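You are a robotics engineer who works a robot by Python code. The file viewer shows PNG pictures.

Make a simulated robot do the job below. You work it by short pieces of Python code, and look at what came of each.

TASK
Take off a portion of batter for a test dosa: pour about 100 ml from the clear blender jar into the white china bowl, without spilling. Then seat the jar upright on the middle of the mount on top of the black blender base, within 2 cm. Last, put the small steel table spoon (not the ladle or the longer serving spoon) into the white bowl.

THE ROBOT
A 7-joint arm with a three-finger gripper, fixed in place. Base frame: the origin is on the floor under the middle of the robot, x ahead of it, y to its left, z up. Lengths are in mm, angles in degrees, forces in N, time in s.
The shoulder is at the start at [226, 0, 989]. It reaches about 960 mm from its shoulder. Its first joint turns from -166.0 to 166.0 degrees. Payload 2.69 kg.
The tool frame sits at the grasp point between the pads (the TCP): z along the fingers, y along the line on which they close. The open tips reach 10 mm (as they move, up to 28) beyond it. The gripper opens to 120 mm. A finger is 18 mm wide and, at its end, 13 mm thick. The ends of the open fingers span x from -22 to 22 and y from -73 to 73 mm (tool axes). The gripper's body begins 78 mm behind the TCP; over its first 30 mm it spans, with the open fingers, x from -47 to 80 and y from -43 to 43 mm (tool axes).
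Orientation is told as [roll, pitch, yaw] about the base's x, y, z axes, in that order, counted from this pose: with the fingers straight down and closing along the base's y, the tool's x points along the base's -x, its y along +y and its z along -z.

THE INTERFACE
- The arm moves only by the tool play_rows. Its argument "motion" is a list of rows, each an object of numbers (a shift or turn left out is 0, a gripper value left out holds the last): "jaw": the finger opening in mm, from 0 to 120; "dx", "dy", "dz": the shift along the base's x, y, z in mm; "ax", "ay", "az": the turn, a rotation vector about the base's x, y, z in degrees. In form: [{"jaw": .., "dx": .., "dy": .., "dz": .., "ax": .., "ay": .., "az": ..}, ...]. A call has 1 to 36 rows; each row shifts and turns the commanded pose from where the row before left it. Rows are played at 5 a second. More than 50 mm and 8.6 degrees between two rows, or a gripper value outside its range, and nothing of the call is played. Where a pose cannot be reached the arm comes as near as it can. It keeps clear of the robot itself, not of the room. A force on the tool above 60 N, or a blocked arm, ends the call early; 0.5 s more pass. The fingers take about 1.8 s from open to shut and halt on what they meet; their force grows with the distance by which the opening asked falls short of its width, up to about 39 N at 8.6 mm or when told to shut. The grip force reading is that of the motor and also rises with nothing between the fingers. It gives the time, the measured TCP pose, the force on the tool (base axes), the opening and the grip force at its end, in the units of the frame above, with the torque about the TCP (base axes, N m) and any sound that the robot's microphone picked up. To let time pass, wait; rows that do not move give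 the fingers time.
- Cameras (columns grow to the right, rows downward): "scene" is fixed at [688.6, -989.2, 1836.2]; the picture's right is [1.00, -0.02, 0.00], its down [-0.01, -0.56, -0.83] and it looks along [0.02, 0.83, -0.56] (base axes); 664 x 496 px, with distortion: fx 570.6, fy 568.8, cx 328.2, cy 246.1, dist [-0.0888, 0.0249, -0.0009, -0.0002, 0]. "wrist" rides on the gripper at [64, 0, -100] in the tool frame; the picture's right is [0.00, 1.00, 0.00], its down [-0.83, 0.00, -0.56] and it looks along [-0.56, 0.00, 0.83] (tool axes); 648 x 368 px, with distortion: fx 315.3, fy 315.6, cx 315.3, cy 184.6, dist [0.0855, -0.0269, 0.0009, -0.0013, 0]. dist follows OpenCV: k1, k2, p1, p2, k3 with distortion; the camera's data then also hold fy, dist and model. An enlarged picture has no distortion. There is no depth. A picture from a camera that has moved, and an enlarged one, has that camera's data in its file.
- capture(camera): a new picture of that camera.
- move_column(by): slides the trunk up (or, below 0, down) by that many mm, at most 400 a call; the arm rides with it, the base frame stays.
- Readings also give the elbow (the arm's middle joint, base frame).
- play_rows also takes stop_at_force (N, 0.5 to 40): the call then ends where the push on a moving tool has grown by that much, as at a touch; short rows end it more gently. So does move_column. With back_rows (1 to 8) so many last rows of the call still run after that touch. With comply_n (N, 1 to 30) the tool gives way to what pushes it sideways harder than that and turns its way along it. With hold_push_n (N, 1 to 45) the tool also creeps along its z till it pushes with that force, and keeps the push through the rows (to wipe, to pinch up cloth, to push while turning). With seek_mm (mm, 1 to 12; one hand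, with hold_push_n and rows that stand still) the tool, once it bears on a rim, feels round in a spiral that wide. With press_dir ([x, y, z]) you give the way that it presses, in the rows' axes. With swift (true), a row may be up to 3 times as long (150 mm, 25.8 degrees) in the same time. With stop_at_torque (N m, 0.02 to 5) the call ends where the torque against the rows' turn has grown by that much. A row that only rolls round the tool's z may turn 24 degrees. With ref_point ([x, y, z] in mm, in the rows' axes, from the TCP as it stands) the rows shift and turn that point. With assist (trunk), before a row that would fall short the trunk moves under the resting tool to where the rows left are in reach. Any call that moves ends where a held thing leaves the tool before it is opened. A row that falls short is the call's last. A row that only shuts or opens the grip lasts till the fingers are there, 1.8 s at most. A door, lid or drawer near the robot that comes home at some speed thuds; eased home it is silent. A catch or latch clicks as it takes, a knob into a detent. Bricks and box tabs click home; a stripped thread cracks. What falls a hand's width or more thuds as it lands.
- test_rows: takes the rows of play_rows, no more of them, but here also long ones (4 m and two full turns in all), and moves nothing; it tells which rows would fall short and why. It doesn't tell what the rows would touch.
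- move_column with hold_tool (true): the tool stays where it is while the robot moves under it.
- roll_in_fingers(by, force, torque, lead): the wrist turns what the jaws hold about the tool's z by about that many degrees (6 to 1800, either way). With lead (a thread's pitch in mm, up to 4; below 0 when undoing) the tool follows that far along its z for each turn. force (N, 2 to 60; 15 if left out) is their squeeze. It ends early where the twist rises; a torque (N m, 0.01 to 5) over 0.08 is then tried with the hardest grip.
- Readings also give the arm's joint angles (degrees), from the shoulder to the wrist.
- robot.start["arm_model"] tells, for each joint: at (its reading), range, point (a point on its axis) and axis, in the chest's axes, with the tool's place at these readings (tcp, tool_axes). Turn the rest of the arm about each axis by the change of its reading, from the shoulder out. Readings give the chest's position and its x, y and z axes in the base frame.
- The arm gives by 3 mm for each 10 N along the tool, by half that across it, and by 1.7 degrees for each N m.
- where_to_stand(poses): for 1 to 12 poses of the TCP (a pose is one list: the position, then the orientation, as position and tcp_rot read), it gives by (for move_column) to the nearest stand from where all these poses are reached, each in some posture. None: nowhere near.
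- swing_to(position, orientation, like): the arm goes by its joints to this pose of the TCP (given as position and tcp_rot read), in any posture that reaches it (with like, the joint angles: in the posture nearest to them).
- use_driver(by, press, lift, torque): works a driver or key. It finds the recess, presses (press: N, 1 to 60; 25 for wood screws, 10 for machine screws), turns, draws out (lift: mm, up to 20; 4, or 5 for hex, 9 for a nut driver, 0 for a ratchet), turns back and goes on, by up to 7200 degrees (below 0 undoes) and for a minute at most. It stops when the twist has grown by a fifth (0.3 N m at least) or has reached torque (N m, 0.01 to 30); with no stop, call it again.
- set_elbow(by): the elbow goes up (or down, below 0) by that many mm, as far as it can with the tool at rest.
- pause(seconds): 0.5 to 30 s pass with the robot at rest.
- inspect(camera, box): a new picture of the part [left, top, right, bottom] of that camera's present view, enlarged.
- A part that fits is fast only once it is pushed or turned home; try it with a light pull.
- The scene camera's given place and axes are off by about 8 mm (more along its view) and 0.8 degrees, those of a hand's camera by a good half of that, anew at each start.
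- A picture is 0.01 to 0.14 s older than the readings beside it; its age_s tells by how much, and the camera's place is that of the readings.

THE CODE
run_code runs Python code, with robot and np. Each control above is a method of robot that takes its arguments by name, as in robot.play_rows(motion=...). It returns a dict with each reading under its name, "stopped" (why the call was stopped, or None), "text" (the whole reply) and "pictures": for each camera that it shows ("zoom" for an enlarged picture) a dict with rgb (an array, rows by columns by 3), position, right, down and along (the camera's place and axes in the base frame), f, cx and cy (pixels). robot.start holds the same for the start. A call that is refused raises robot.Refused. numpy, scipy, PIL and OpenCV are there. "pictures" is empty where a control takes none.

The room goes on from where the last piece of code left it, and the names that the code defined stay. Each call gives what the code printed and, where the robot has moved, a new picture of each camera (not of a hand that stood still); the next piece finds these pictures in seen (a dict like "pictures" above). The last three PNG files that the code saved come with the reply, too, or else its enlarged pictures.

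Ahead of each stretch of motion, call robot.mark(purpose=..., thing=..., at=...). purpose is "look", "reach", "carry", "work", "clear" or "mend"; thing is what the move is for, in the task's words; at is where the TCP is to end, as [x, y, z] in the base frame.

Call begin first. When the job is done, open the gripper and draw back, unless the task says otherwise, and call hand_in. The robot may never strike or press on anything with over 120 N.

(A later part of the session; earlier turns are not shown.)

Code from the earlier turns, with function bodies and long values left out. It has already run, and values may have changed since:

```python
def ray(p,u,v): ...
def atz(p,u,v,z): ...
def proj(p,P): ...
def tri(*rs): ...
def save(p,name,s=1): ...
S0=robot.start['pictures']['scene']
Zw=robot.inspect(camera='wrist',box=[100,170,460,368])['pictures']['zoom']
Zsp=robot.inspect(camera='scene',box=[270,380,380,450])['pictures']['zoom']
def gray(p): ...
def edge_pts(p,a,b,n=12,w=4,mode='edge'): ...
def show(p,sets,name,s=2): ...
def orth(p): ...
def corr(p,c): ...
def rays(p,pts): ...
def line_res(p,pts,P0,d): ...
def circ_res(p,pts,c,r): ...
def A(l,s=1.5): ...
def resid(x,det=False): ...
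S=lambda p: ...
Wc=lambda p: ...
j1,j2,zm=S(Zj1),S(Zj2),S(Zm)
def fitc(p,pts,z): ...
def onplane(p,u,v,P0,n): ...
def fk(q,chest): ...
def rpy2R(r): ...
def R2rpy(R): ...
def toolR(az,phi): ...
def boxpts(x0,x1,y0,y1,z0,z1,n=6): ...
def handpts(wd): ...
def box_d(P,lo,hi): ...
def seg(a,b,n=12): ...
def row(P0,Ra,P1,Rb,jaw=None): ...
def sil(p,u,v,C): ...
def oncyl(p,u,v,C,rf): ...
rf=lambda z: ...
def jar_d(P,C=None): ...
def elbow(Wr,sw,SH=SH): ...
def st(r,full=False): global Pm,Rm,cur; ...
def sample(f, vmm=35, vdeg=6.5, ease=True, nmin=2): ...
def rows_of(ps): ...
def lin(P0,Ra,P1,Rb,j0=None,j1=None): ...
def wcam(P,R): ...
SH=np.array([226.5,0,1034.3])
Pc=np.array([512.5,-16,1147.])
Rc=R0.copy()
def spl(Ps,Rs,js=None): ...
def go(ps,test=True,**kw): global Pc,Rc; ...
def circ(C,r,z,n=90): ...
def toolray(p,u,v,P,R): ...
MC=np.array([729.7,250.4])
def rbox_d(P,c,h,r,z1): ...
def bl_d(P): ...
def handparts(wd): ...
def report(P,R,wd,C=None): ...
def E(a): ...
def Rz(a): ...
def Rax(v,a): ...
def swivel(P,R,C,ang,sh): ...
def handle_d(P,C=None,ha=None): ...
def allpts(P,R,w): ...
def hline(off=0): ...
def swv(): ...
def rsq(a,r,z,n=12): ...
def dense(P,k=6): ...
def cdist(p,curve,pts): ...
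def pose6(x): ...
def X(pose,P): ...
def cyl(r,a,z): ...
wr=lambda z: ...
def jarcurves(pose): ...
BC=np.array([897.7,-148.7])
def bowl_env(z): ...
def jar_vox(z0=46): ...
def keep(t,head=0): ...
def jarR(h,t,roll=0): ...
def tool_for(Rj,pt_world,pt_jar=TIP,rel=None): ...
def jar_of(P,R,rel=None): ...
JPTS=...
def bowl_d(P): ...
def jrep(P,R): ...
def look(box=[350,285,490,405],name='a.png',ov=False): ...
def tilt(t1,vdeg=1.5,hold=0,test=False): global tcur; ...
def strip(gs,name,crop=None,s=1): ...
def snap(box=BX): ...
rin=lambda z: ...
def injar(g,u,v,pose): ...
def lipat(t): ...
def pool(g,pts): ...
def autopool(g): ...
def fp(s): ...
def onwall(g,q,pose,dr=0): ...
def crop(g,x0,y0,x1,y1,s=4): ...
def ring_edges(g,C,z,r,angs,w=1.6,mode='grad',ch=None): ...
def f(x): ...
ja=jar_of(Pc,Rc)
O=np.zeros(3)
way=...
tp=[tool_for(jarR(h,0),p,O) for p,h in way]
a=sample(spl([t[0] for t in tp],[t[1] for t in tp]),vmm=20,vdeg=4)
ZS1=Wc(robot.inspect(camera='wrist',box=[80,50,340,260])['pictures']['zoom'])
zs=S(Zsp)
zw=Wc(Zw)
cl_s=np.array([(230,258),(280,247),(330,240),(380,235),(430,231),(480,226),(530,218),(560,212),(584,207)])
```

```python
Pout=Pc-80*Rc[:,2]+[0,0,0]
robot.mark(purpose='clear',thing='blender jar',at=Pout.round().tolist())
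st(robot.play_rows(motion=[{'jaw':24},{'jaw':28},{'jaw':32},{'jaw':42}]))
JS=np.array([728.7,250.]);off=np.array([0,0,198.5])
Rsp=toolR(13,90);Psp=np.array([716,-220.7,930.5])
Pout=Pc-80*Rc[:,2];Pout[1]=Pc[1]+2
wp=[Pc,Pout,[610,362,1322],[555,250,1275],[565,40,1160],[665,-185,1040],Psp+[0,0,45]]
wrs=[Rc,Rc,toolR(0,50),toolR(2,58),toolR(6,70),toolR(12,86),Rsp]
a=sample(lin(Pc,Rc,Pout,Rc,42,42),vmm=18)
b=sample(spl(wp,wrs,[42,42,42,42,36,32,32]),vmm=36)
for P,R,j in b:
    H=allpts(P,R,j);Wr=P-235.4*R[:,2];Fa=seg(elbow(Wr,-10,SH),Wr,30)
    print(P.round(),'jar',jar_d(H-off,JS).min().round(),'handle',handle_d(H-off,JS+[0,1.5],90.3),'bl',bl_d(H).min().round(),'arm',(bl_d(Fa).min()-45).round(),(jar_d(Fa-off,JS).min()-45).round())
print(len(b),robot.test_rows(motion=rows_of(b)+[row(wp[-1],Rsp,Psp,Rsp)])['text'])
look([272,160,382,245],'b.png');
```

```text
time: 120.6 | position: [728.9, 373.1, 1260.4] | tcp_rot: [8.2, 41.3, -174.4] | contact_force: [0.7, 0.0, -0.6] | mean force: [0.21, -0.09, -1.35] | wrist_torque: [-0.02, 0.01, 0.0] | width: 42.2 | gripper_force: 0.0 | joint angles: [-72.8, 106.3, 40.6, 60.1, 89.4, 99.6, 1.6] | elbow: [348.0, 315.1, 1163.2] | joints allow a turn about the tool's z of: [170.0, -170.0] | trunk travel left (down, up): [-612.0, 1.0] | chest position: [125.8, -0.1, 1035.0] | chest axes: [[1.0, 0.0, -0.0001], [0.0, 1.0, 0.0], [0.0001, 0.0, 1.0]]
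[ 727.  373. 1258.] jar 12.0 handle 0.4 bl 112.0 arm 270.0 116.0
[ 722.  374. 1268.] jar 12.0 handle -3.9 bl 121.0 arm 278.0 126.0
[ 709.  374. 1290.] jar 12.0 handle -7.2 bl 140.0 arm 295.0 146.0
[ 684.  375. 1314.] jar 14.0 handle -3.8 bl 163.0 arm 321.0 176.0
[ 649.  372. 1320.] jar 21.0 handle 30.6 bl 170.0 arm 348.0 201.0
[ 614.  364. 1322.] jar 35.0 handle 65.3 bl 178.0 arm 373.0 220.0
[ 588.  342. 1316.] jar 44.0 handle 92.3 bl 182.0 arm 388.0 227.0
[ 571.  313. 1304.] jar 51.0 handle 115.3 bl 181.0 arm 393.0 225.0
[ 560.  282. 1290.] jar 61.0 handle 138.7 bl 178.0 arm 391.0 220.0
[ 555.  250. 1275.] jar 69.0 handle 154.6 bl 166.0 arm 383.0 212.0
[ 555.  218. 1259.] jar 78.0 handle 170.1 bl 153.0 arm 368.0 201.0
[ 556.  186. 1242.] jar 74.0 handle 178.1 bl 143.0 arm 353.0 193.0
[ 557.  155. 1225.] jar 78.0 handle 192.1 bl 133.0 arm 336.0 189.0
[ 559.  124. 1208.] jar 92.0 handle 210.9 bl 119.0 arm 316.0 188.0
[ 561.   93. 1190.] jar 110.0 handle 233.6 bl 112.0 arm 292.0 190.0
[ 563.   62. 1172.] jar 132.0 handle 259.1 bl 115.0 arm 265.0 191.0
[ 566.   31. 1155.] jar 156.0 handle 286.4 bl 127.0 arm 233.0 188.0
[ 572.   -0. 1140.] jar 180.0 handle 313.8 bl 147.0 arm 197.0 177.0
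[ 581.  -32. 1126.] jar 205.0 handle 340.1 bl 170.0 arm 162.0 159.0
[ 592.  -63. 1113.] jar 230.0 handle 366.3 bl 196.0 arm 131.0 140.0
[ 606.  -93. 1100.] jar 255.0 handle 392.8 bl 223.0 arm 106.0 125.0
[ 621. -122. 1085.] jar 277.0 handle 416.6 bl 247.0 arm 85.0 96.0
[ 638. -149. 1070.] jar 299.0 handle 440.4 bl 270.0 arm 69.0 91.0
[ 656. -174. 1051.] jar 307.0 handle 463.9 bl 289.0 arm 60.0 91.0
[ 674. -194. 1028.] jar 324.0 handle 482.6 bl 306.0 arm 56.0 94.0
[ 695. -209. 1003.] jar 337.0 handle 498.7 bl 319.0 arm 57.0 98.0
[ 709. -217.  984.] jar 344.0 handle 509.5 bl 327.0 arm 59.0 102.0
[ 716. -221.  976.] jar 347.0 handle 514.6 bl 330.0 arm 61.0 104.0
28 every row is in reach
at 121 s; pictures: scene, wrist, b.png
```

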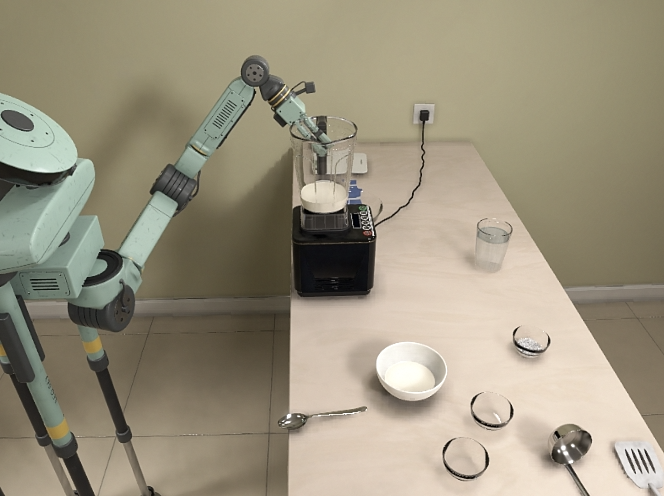

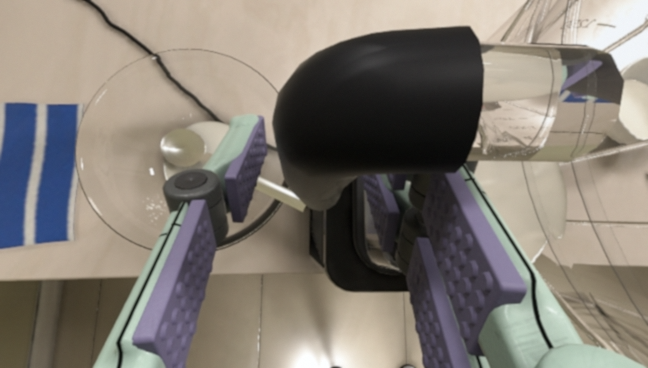

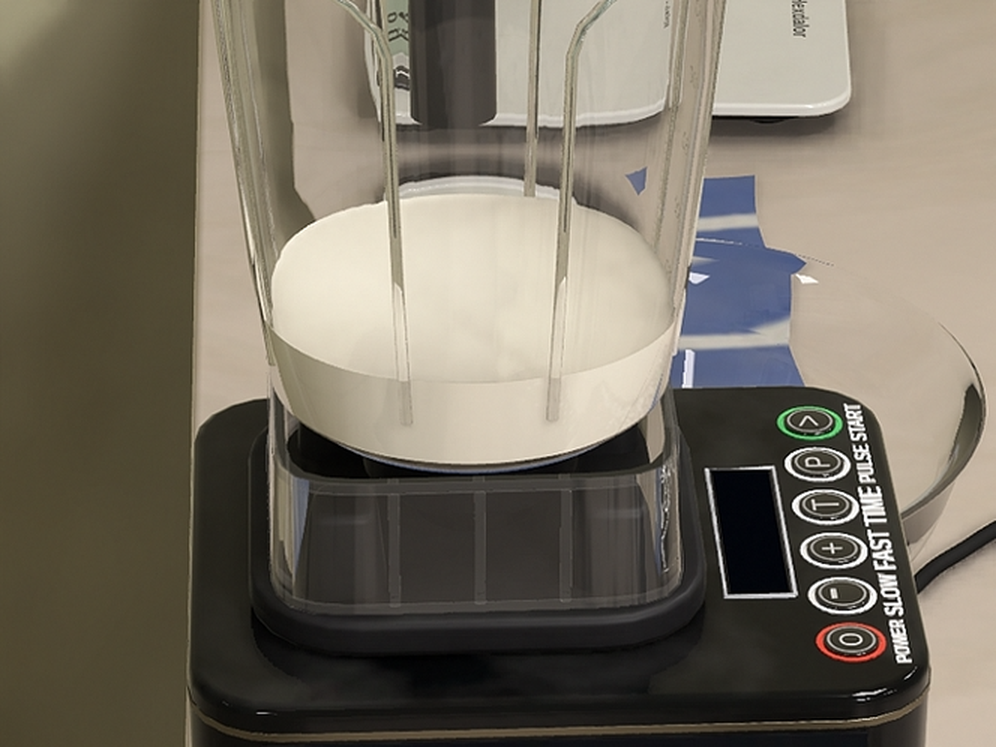

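```python
Pc=np.array([728,373,1259.]);Rc=Rm.copy()
wp=[Pc,Pc+[-30,1.5,4],Pc+[-70,2,7],[600,358,1265],[548,245,1235],[562,40,1140],[665,-185,1030],Psp+[0,0,45]]
wrs=[Rc,Rc,Rc,toolR(0,50),toolR(2,58),toolR(6,70),toolR(12,86),Rsp]
b=sample(spl(wp,wrs,[42,42,42,42,42,36,32,32]),vmm=34)
cl=[]
for P,R,j in b:
    H=allpts(P,R,j);Wr=P-235.4*R[:,2];Fa=seg(elbow(Wr,-10,SH),Wr,30)
    cl.append([jar_d(H-off,JS).min(),handle_d(H-off,JS+[0,1.5],90.3),bl_d(H).min(),bl_d(Fa).min()-45,jar_d(Fa-off,JS).min()-45])
cl=np.array(cl);print(cl[:6].round(),cl[1:].min(0))
if cl[1:].min()>2 and 'every' in robot.test_rows(motion=rows_of(b)+[row(wp[-1],Rsp,Psp,Rsp)])['text']:
    robot.mark(purpose='reach',thing='small steel table spoon',at=Psp.round().tolist())
    go(b)
    ZSP=look([265,360,385,450],'a.png');ZSW=Wc(robot.inspect(camera='wrist',box=[200,0,440,260])['pictures']['zoom']);save(ZSW,'b.png',2)
```

```text
[[ 12.  -1. 113. 270. 117.]
 [ 13.   3. 113. 277. 125.]
 [ 18.   4. 114. 294. 142.]
 [ 25.  24. 119. 317. 168.]
 [ 37.  56. 126. 338. 187.]
 [ 49.  90. 136. 356. 200.]] [ 13.03   2.7  101.06  54.    89.33]
time: 126.4 | position: [715.7, -220.4, 974.0] | tcp_rot: [-0.2, 0.0, -167.0] | contact_force: [1.3, -0.9, 1.1] | wrist_torque: [0.02, -0.04, -0.01] | width: 33.6 | gripper_force: 0.1 | joint angles: [-22.5, 110.3, 84.8, 88.2, 69.8, 95.7, -80.7] | elbow: [550.6, 98.5, 1160.7] | joints allow a turn about the tool's z of: [250.0, -90.0] | trunk travel left (down, up): [-612.0, 1.0] | chest position: [125.8, -0.1, 1035.0] | chest axes: [[1.0, 0.0, -0.0001], [0.0, 1.0, 0.0], [0.0001, 0.0, 1.0]]
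cmd [ 716.  -220.7  975.5] [   0.    0. -167.] err [-0.3  0.3 -1.5] [0.19 0.04 0.  ]
at 126 s; pictures: scene, wrist, a.png, b.png
```

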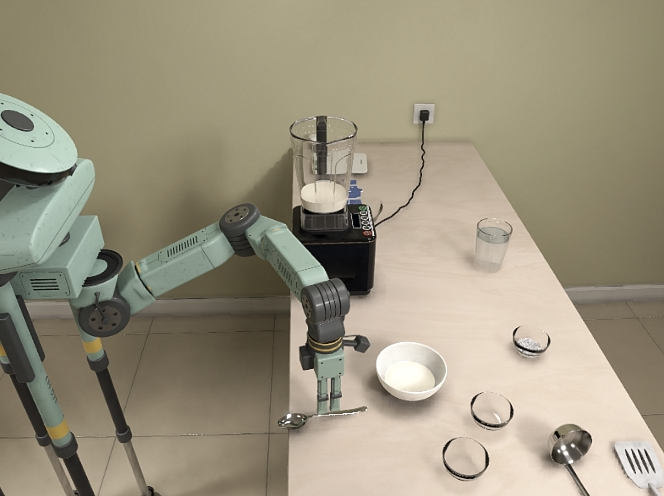

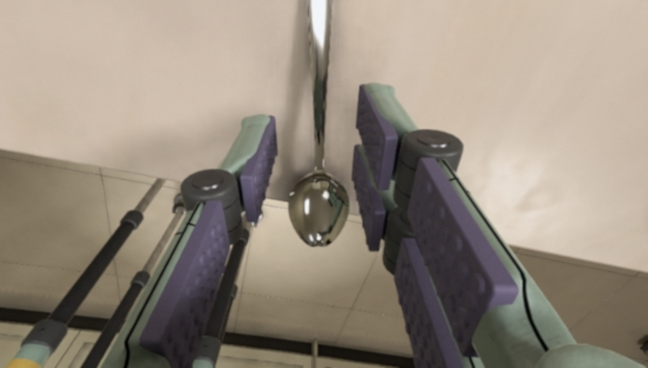

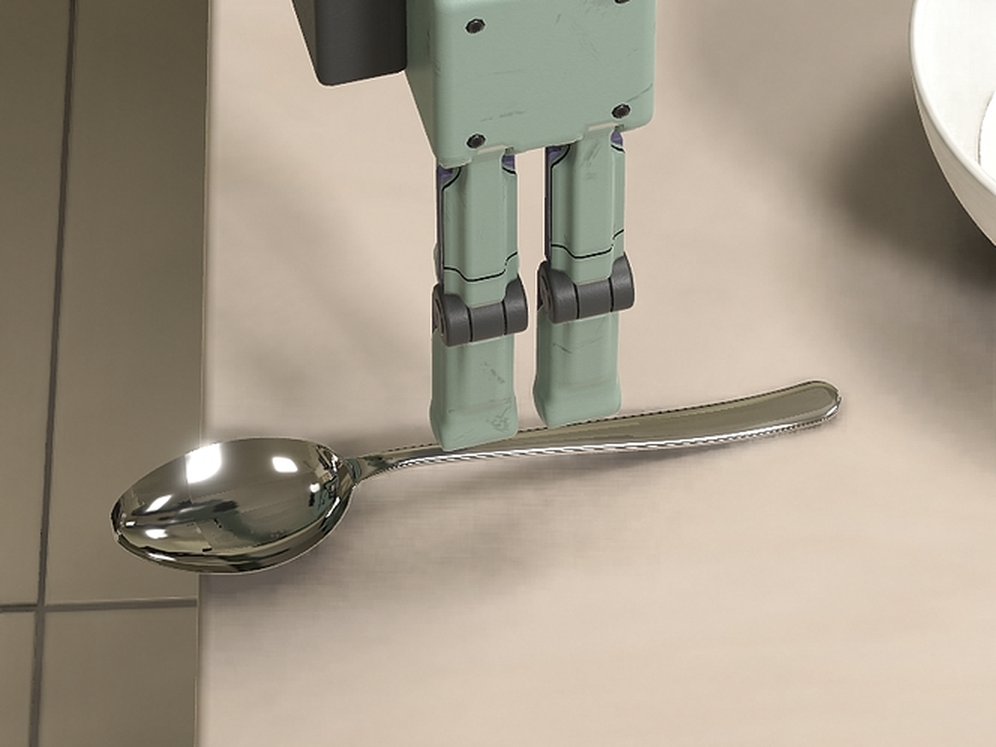

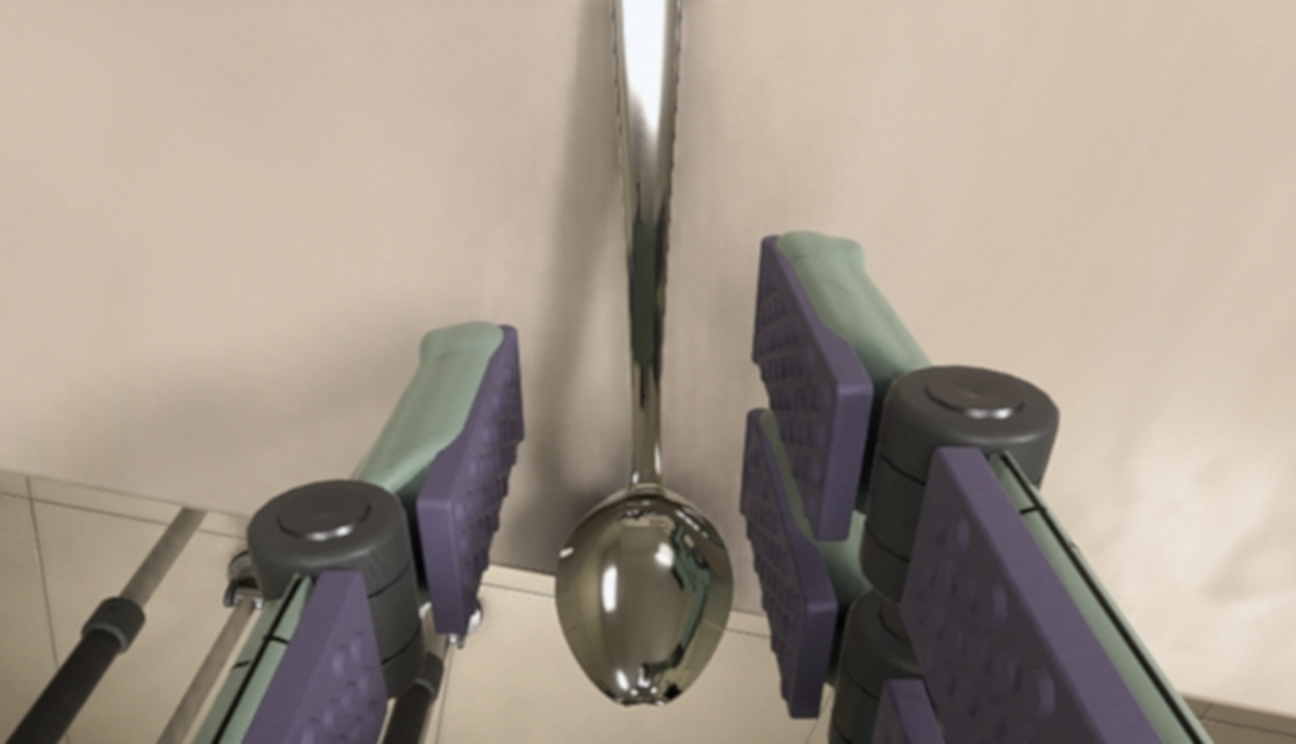

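```python
tipS=tri(ray(ZSP,*A((111,520))),ray(ZSW,*A((643,706),2)));neck=tri(ray(ZSP,*A((356,470))),ray(ZSW,*A((646,486),2)));print(tipS,neck)
HS=[]
for v in (380,280,180,80,5):
    o,d=ray(ZSW,*A((647,v),2));best=min((tri((o,d),ray(zs,u,np.interp(u,*cl_s.T))) for u in np.arange(230,586,1.)),key=lambda t:np.linalg.norm(np.cross(t[0]-o,d)));HS.append(best[0])
print(np.array(HS))
Psp=np.array([714,np.interp(714,*np.array(HS).T[:2]),931.]);print(Psp)
go(sample(lin(Pc,Rc,Psp,Rsp,32,24),vmm=8),stop_at_force=5)
if not cur['stopped']: st(robot.play_rows(motion=[{'jaw':0}]))
look([265,360,385,450],'a.png');
```

```text
(array([ 619.28, -243.16,  912.08]), [2.6, 2.6]) (array([ 679.52, -229.44,  911.97]), [2.0, 2.0])
[[ 705.35 -224.52  914.88]
 [ 722.46 -220.25  911.87]
 [ 738.01 -216.39  908.52]
 [ 752.36 -212.8   905.32]
 [ 762.53 -210.29  903.31]]
[ 714.   -222.36  931.  ]
time: 128.7 | position: [714.9, -222.3, 931.3] | tcp_rot: [-0.2, 0.1, -167.0] | contact_force: [0.0, -0.3, -0.6] | wrist_torque: [0.0, -0.03, 0.03] | width: 24.0 | gripper_force: 0.0 | joint angles: [-23.0, 107.5, 87.7, 91.7, 72.6, 91.9, -82.4] | elbow: [557.2, 102.4, 1145.9] | joints allow a turn about the tool's z of: [250.0, -90.0] | trunk travel left (down, up): [-612.0, 1.0] | chest position: [124.7, -1.1, 1035.1] | chest axes: [[1.0, 0.0, 0.0], [0.0, 1.0, 0.0], [0.0, 0.0, 1.0]]
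cmd [ 714.   -222.36  931.  ] [   0.    0. -167.] err [0.9  0.06 0.3 ] [ 0.22 -0.05  0.  ]
time: 129.7 | position: [714.9, -222.4, 931.0] | tcp_rot: [-0.2, 0.1, -167.0] | contact_force: [-0.1, -0.4, 0.0] | mean force: [0.07, -0.38, -0.13] | wrist_torque: [0.01, 0.01, 0.02] | width: 7.8 | gripper_force: 39.3 | joint angles: [-23.0, 107.4, 87.7, 91.7, 72.6, 91.8, -82.4] | elbow: [557.2, 102.4, 1145.9] | joints allow a turn about the tool's z of: [250.0, -90.0] | trunk travel left (down, up): [-612.0, 1.0] | chest position: [124.7, -1.1, 1035.1] | chest axes: [[1.0, 0.0, 0.0], [0.0, 1.0, 0.0], [0.0, 0.0, 1.0]]
at 130 s; pictures: scene, wrist, a.png
```

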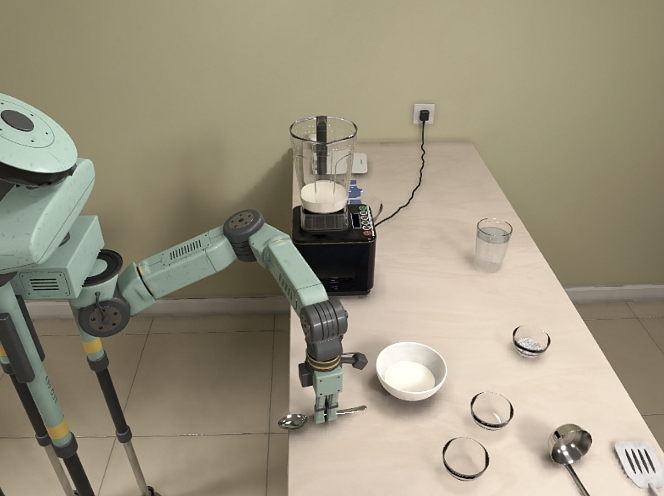

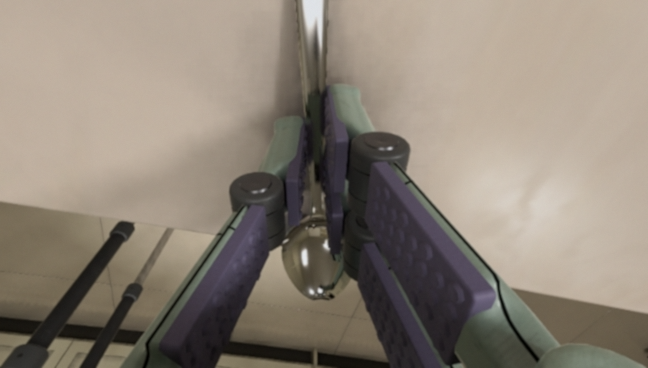

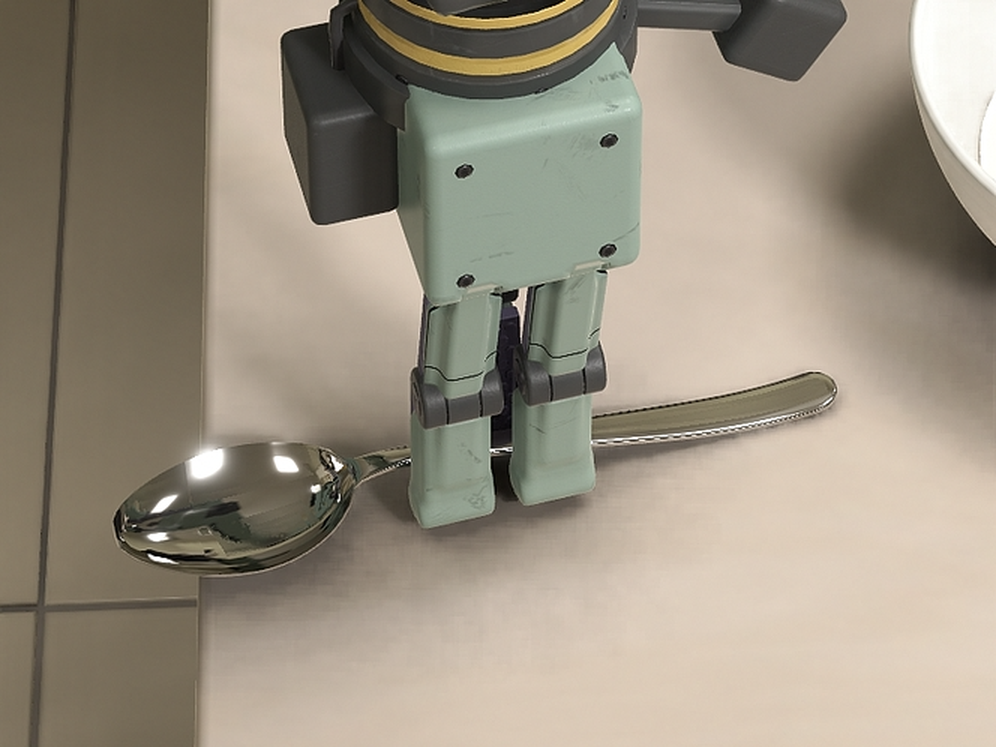

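```python
WSP=seen['wrist']
prof=[(-36,911),(-20,913),(0,911),(12,909),(24,906.5),(37,904),(50,902),(75,900),(89,901)]
SP=[[s,0,931-z] for s,z in prof]
for rho in(0,.4,.7,1):
    for an in np.radians(np.arange(0,360,20)):SP.append([-67+31*rho*np.cos(an),20*rho*np.sin(an)*(1+.12*np.cos(an)),931-(900+11*rho**2)])
SP=np.array(SP)
bp=np.array([(0,907),(34.4,908),(43.5,917.3),(54,926.7),(61,935),(66.5,945),(69.5,955),(71.5,966),(73,967.5),(74.7,966),(72,950),(62,930),(40,900)],float)
bpd=np.vstack([a+(b-a)*np.linspace(0,1,30)[:,None] for a,b in zip(bp,bp[1:])])
def china_d(P):
    q=np.c_[np.hypot(*(P[:,:2]-BC).T),P[:,2]];d=np.linalg.norm(q[:,None]-bpd[None],axis=2).min(1)
    return np.where((q[:,0]<71.5)&(q[:,1]<np.interp(q[:,0],*bp[:8].T)),-d,d).min().round(1)
Rb=toolR(13,90-28);tipT=np.array([-98,0,20.])
Pb=np.r_[BC,921.5]-46*E(13)-Rb@tipT
print(Pb,'spoon',china_d(SP@Rb.T+Pb),'fingers',china_d(allpts(Pb,Rb,18)),allpts(Pb,Rb,18)[:,2].min())
Pb1=Pb+[4,1,22]
a=sample(spl([Pc,Pc+[4,1,45],[800,-196,1022],[915,-152,1032],Pb1],[Rc,Rc,toolR(13,86),toolR(13,77),Rb]),vmm=22,vdeg=4)
cl=np.array([[china_d(SP@R.T+P),china_d(allpts(P,R,8)),(SP@R.T+P)[:,2].min()] for P,R,_ in a]);print(cl.T)
if cl[:,:2].min()>10:
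    robot.mark(purpose='carry',thing='small steel table spoon (into the white bowl)',at=Pb.round().tolist())
    go(a);g=snap([350,310,480,410]);show(g,[proj(g,SP@Rm.T+Pm)],'a.png',1.5)
```

```text
[ 928.04 -141.7   985.17] spoon 1.5 fingers 6.3 950.1162580288562
[[ 56.8   53.5   46.4   36.1   22.8    9.7   15.3   24.4   30.3   36.3   40.1   33.8   26.2   22.3   21.2   17.1   16.8   21.7   21.7   20.1 ]
 [ 69.1   74.7   86.8   98.9   88.3   71.4   54.7   40.4   31.2   30.1   30.6   30.8   38.3   50.4   48.2   44.5   38.9   31.5   26.1   23.6 ]
 [900.   906.86 921.36 942.04 958.95 969.7  977.41 983.02 986.42 988.11 989.34 990.13 990.38 989.44 985.97 978.99 968.88 956.69 947.42 942.91]]
at 130 s; pictures: none, as the robot has not moved
```

```python
a=sample(spl([Pc,Pc+[8,2,58],[800,-196,1025],[915,-152,1032],Pb1],[Rc,Rc,toolR(13,85),toolR(13,77),Rb]),vmm=22,vdeg=4)
cl=np.array([[china_d(SP@R.T+P),china_d(allpts(P,R,8))] for P,R,_ in a]);print(cl.min(0))
if cl.min()>10:
    robot.mark(purpose='carry',thing='small steel table spoon (into the white bowl)',at=Pb.round().tolist())
    go(a);g=snap([350,310,480,410]);show(g,[proj(g,SP@Rm.T+Pm)],'a.png',1.5)
```

```text
[15.2 23.6]
time: 133.9 | position: [932.1, -140.8, 1005.6] | tcp_rot: [-0.1, 28.3, -166.8] | contact_force: [0.2, -0.4, 0.0] | wrist_torque: [-0.01, -0.01, -0.01] | width: 7.8 | gripper_force: 38.7 | joint angles: [-18.3, 112.4, 95.2, 65.0, 92.1, 80.7, -60.8] | elbow: [553.4, 71.4, 1169.1] | joints allow a turn about the tool's z of: [230.0, -110.0] | trunk travel left (down, up): [-612.0, 1.0] | chest position: [124.8, -1.1, 1035.1] | chest axes: [[1.0, 0.0, -0.0001], [0.0, 1.0, 0.0], [0.0001, 0.0, 1.0]]
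cmd [ 932.04 -140.7  1007.17] [   0.   28. -167.] err [ 0.06 -0.1  -1.57] [ 0.15 -0.27  0.25]
at 134 s; pictures: scene, wrist, a.png
```

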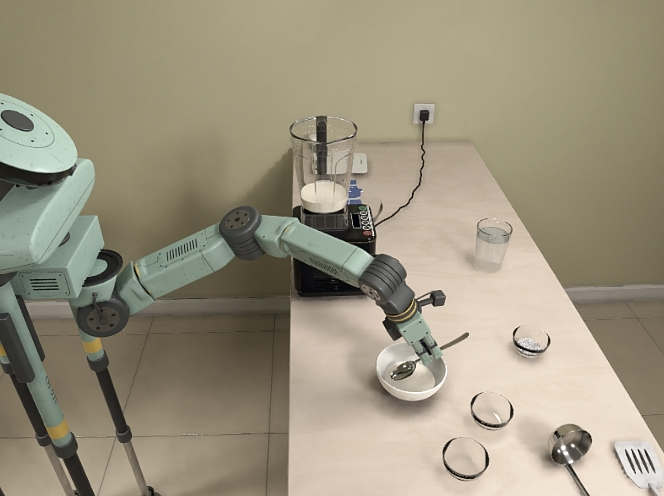

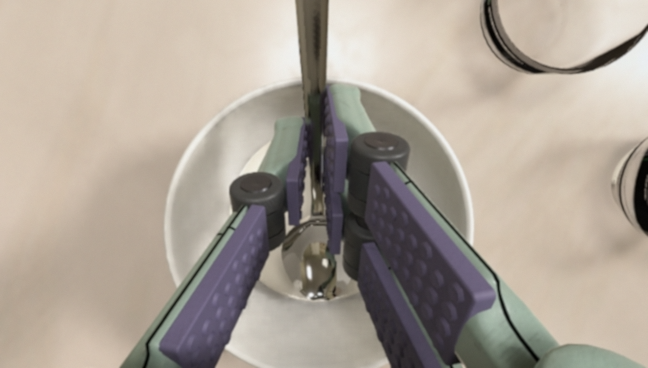

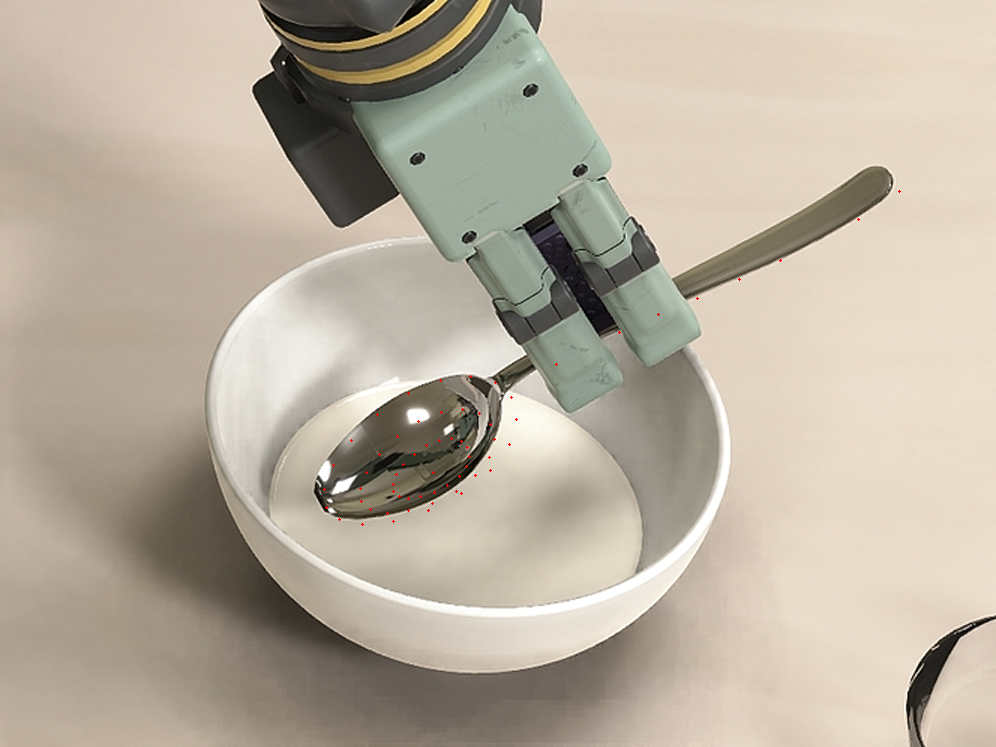

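```python
go(sample(lin(Pc,Rc,Pb+[2,.5,-1],Rb),vmm=5),stop_at_force=3)
st(robot.play_rows(motion=[{'jaw':20}]))
look([350,310,480,410],'a.png');
```

```text
time: 135.8 | position: [930.0, -141.7, 983.4] | tcp_rot: [-0.1, 28.3, -166.8] | contact_force: [0.6, 0.0, -0.9] | wrist_torque: [0.0, 0.0, 0.01] | width: 7.8 | gripper_force: 38.9 | joint angles: [-19.0, 111.1, 96.1, 67.4, 93.2, 79.2, -62.8] | elbow: [557.2, 74.6, 1161.8] | joints allow a turn about the tool's z of: [230.0, -110.0] | trunk travel left (down, up): [-612.0, 1.0] | chest position: [124.7, -1.1, 1035.1] | chest axes: [[1.0, 0.0, -0.0001], [0.0, 1.0, 0.0001], [0.0001, -0.0001, 1.0]]
cmd [ 930.04 -141.2   984.17] [   0.   28. -167.] err [-0.04 -0.5  -0.77] [ 0.15 -0.27  0.25]
time: 136.6 | position: [929.9, -141.5, 983.2] | tcp_rot: [-0.1, 28.3, -166.8] | contact_force: [-0.1, 0.3, 0.0] | mean force: [-0.26, 0.12, 0.04] | wrist_torque: [-0.02, 0.0, 0.0] | width: 20.6 | gripper_force: 0.2 | joint angles: [-19.0, 111.1, 96.1, 67.4, 93.2, 79.2, -62.8] | elbow: [555.5, 77.9, 1161.7] | joints allow a turn about the tool's z of: [230.0, -110.0] | trunk travel left (down, up): [-612.0, 1.0] | chest position: [124.7, -1.1, 1035.1] | chest axes: [[1.0, 0.0, 0.0], [0.0, 1.0, 0.0], [0.0, 0.0, 1.0]]
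at 137 s; pictures: scene, wrist, a.png
```

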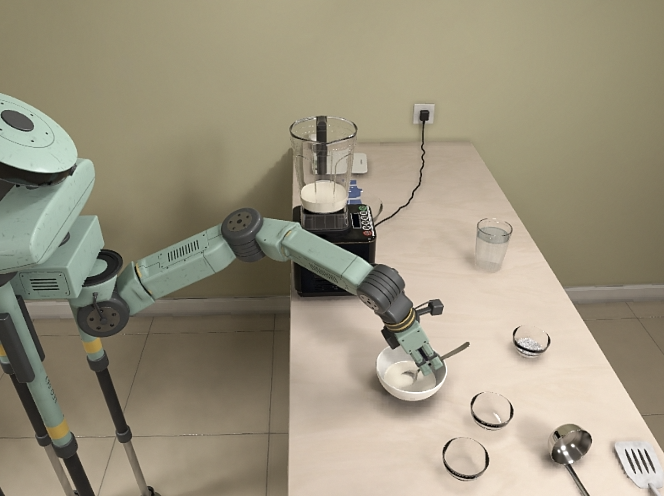

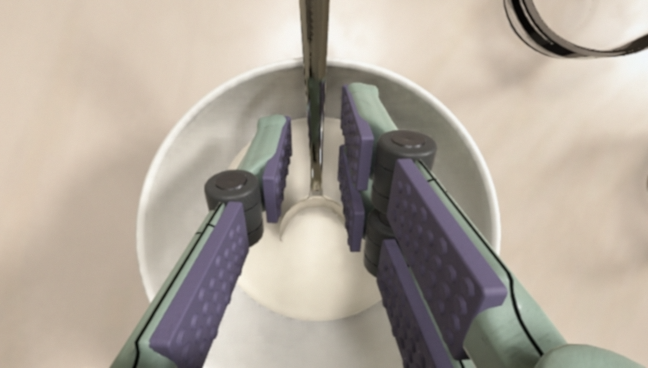

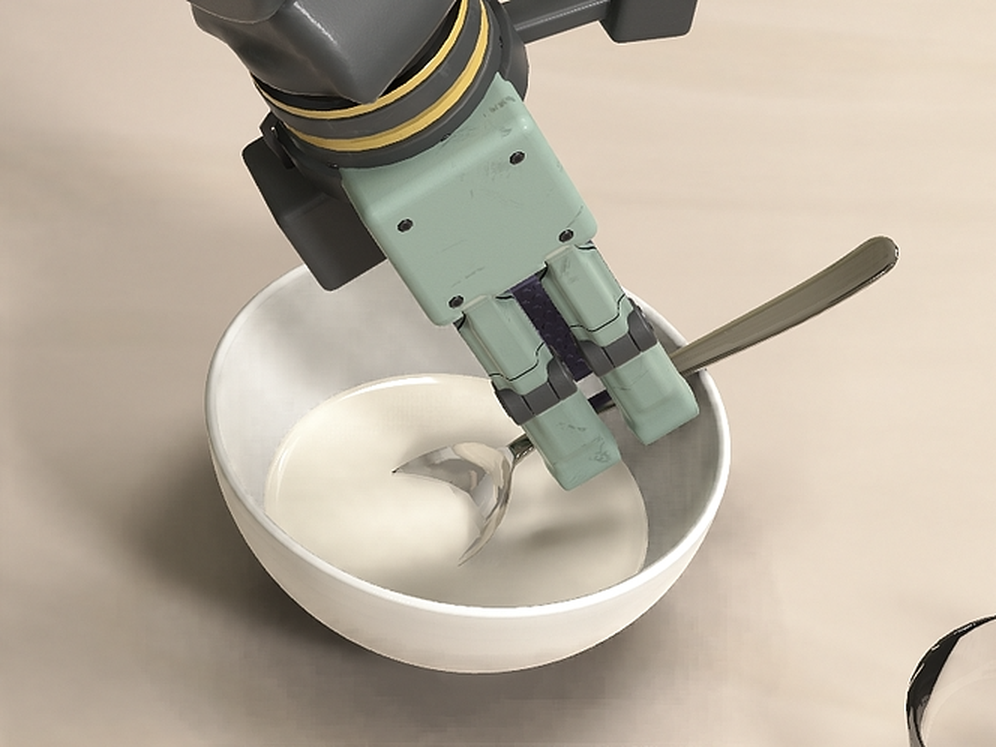

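```python
Pe=np.array([800,-172,1130.])
robot.mark(purpose='clear',thing='small steel table spoon',at=Pe.tolist())
go(sample(spl([Pc,Pc-45*Rc[:,2],Pe],[Rc,Rc,Rc],[20,20,120]),vmm=25))
gE=look([345,320,480,415],'a.png');gJ=snap([255,105,405,300])
show(gJ,[proj(gJ,c) for c in jarcurves((np.r_[MC,1098.4],jarR(90.3,0)))[:3]],'b.png',1.5)
Se=robot.capture(camera='scene')['pictures']['scene'];save(np.hstack([S0['rgb'][100:,260:],Se['rgb'][100:,260:]]),'c.png',1.7)
print('bowl',fitc(gE,ring_edges(gE,BC,966.5,74.5,np.r_[-25:5:5,25:195:6],w=4),966.5)[0])
```

```text
time: 139.2 | position: [799.7, -172.4, 1130.1] | tcp_rot: [-0.1, 28.2, -167.2] | contact_force: [-0.1, -0.6, 0.5] | wrist_torque: [-0.02, 0.03, 0.01] | width: 119.9 | gripper_force: 0.1 | joint angles: [-24.0, 116.9, 73.0, 82.2, 92.5, 101.6, -71.9] | elbow: [528.0, 100.1, 1208.3] | joints allow a turn about the tool's z of: [240.0, -100.0] | trunk travel left (down, up): [-612.0, 1.0] | chest position: [124.6, -1.2, 1035.1] | chest axes: [[1.0, 0.0, 0.0001], [0.0, 1.0, 0.0001], [-0.0001, -0.0001, 1.0]]
cmd [ 800. -172. 1130.] [   0.   28. -167.] err [-0.3 -0.4  0.1] [ 0.13 -0.18 -0.15]
bowl [ 897.49 -148.36   74.43]
at 139 s; pictures: scene, wrist, a.png, b.png, c.png
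```

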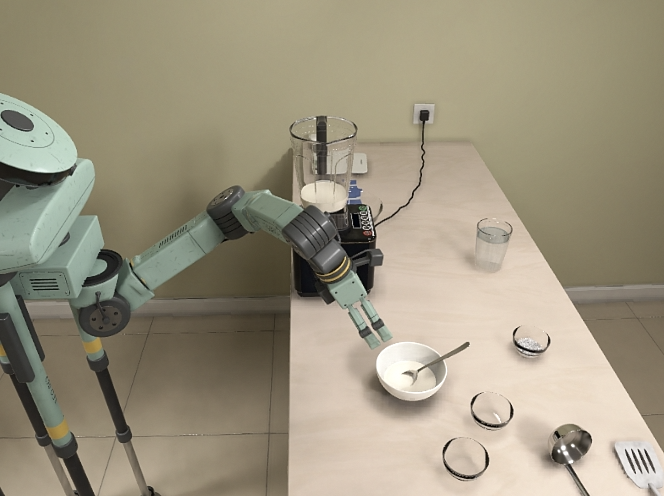

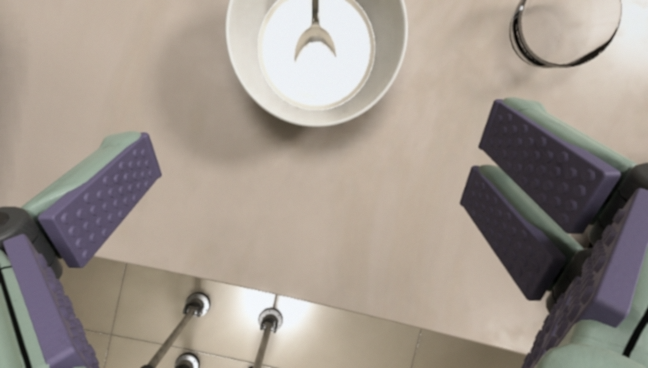

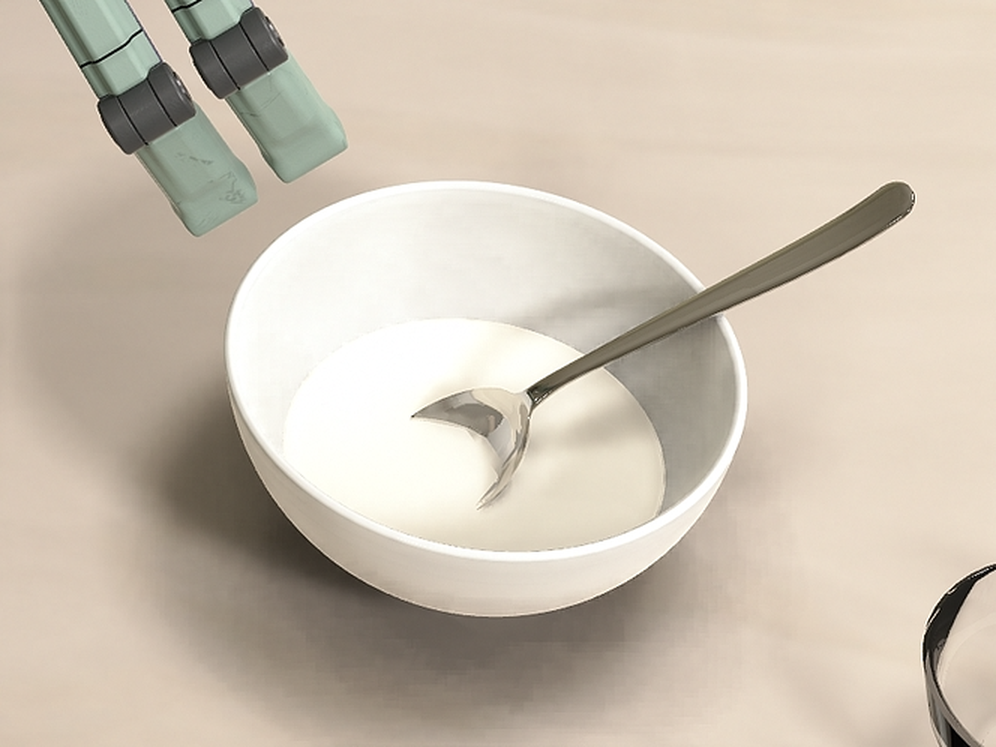

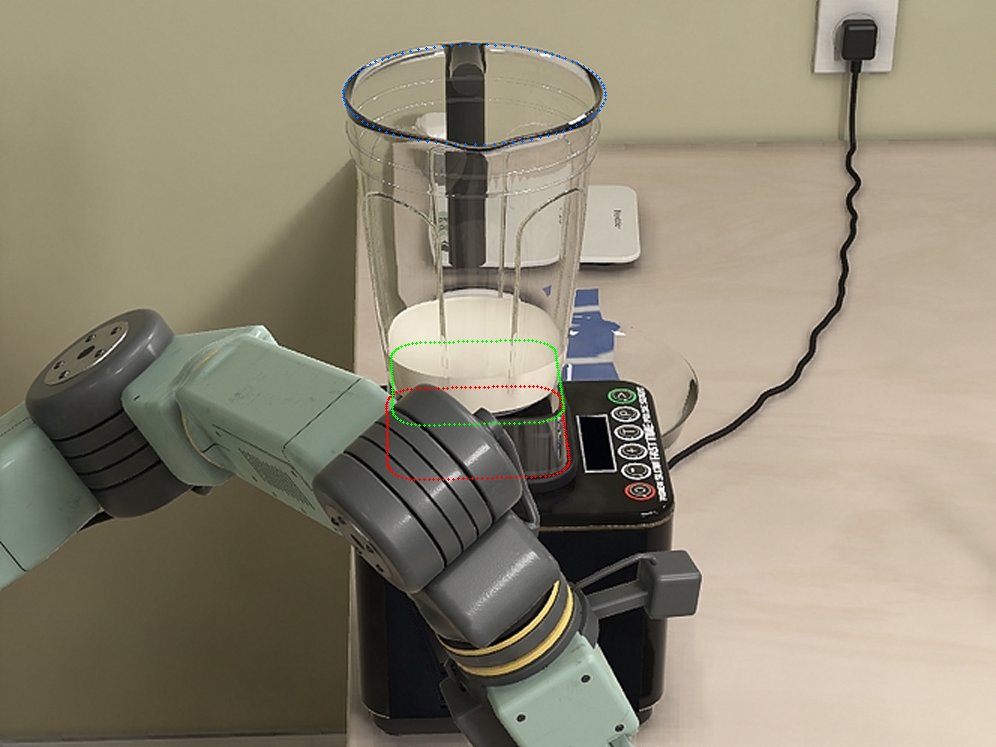

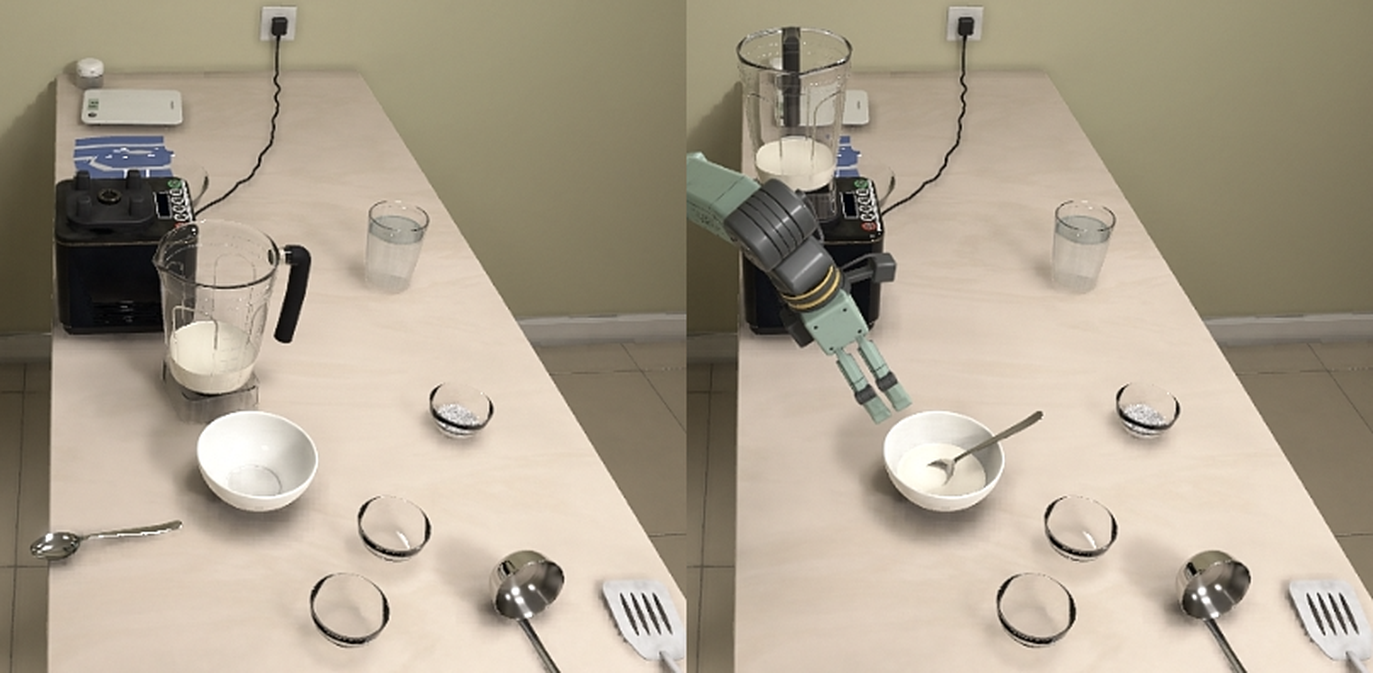

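Request:
hand_in()

```text
Handed in.
```

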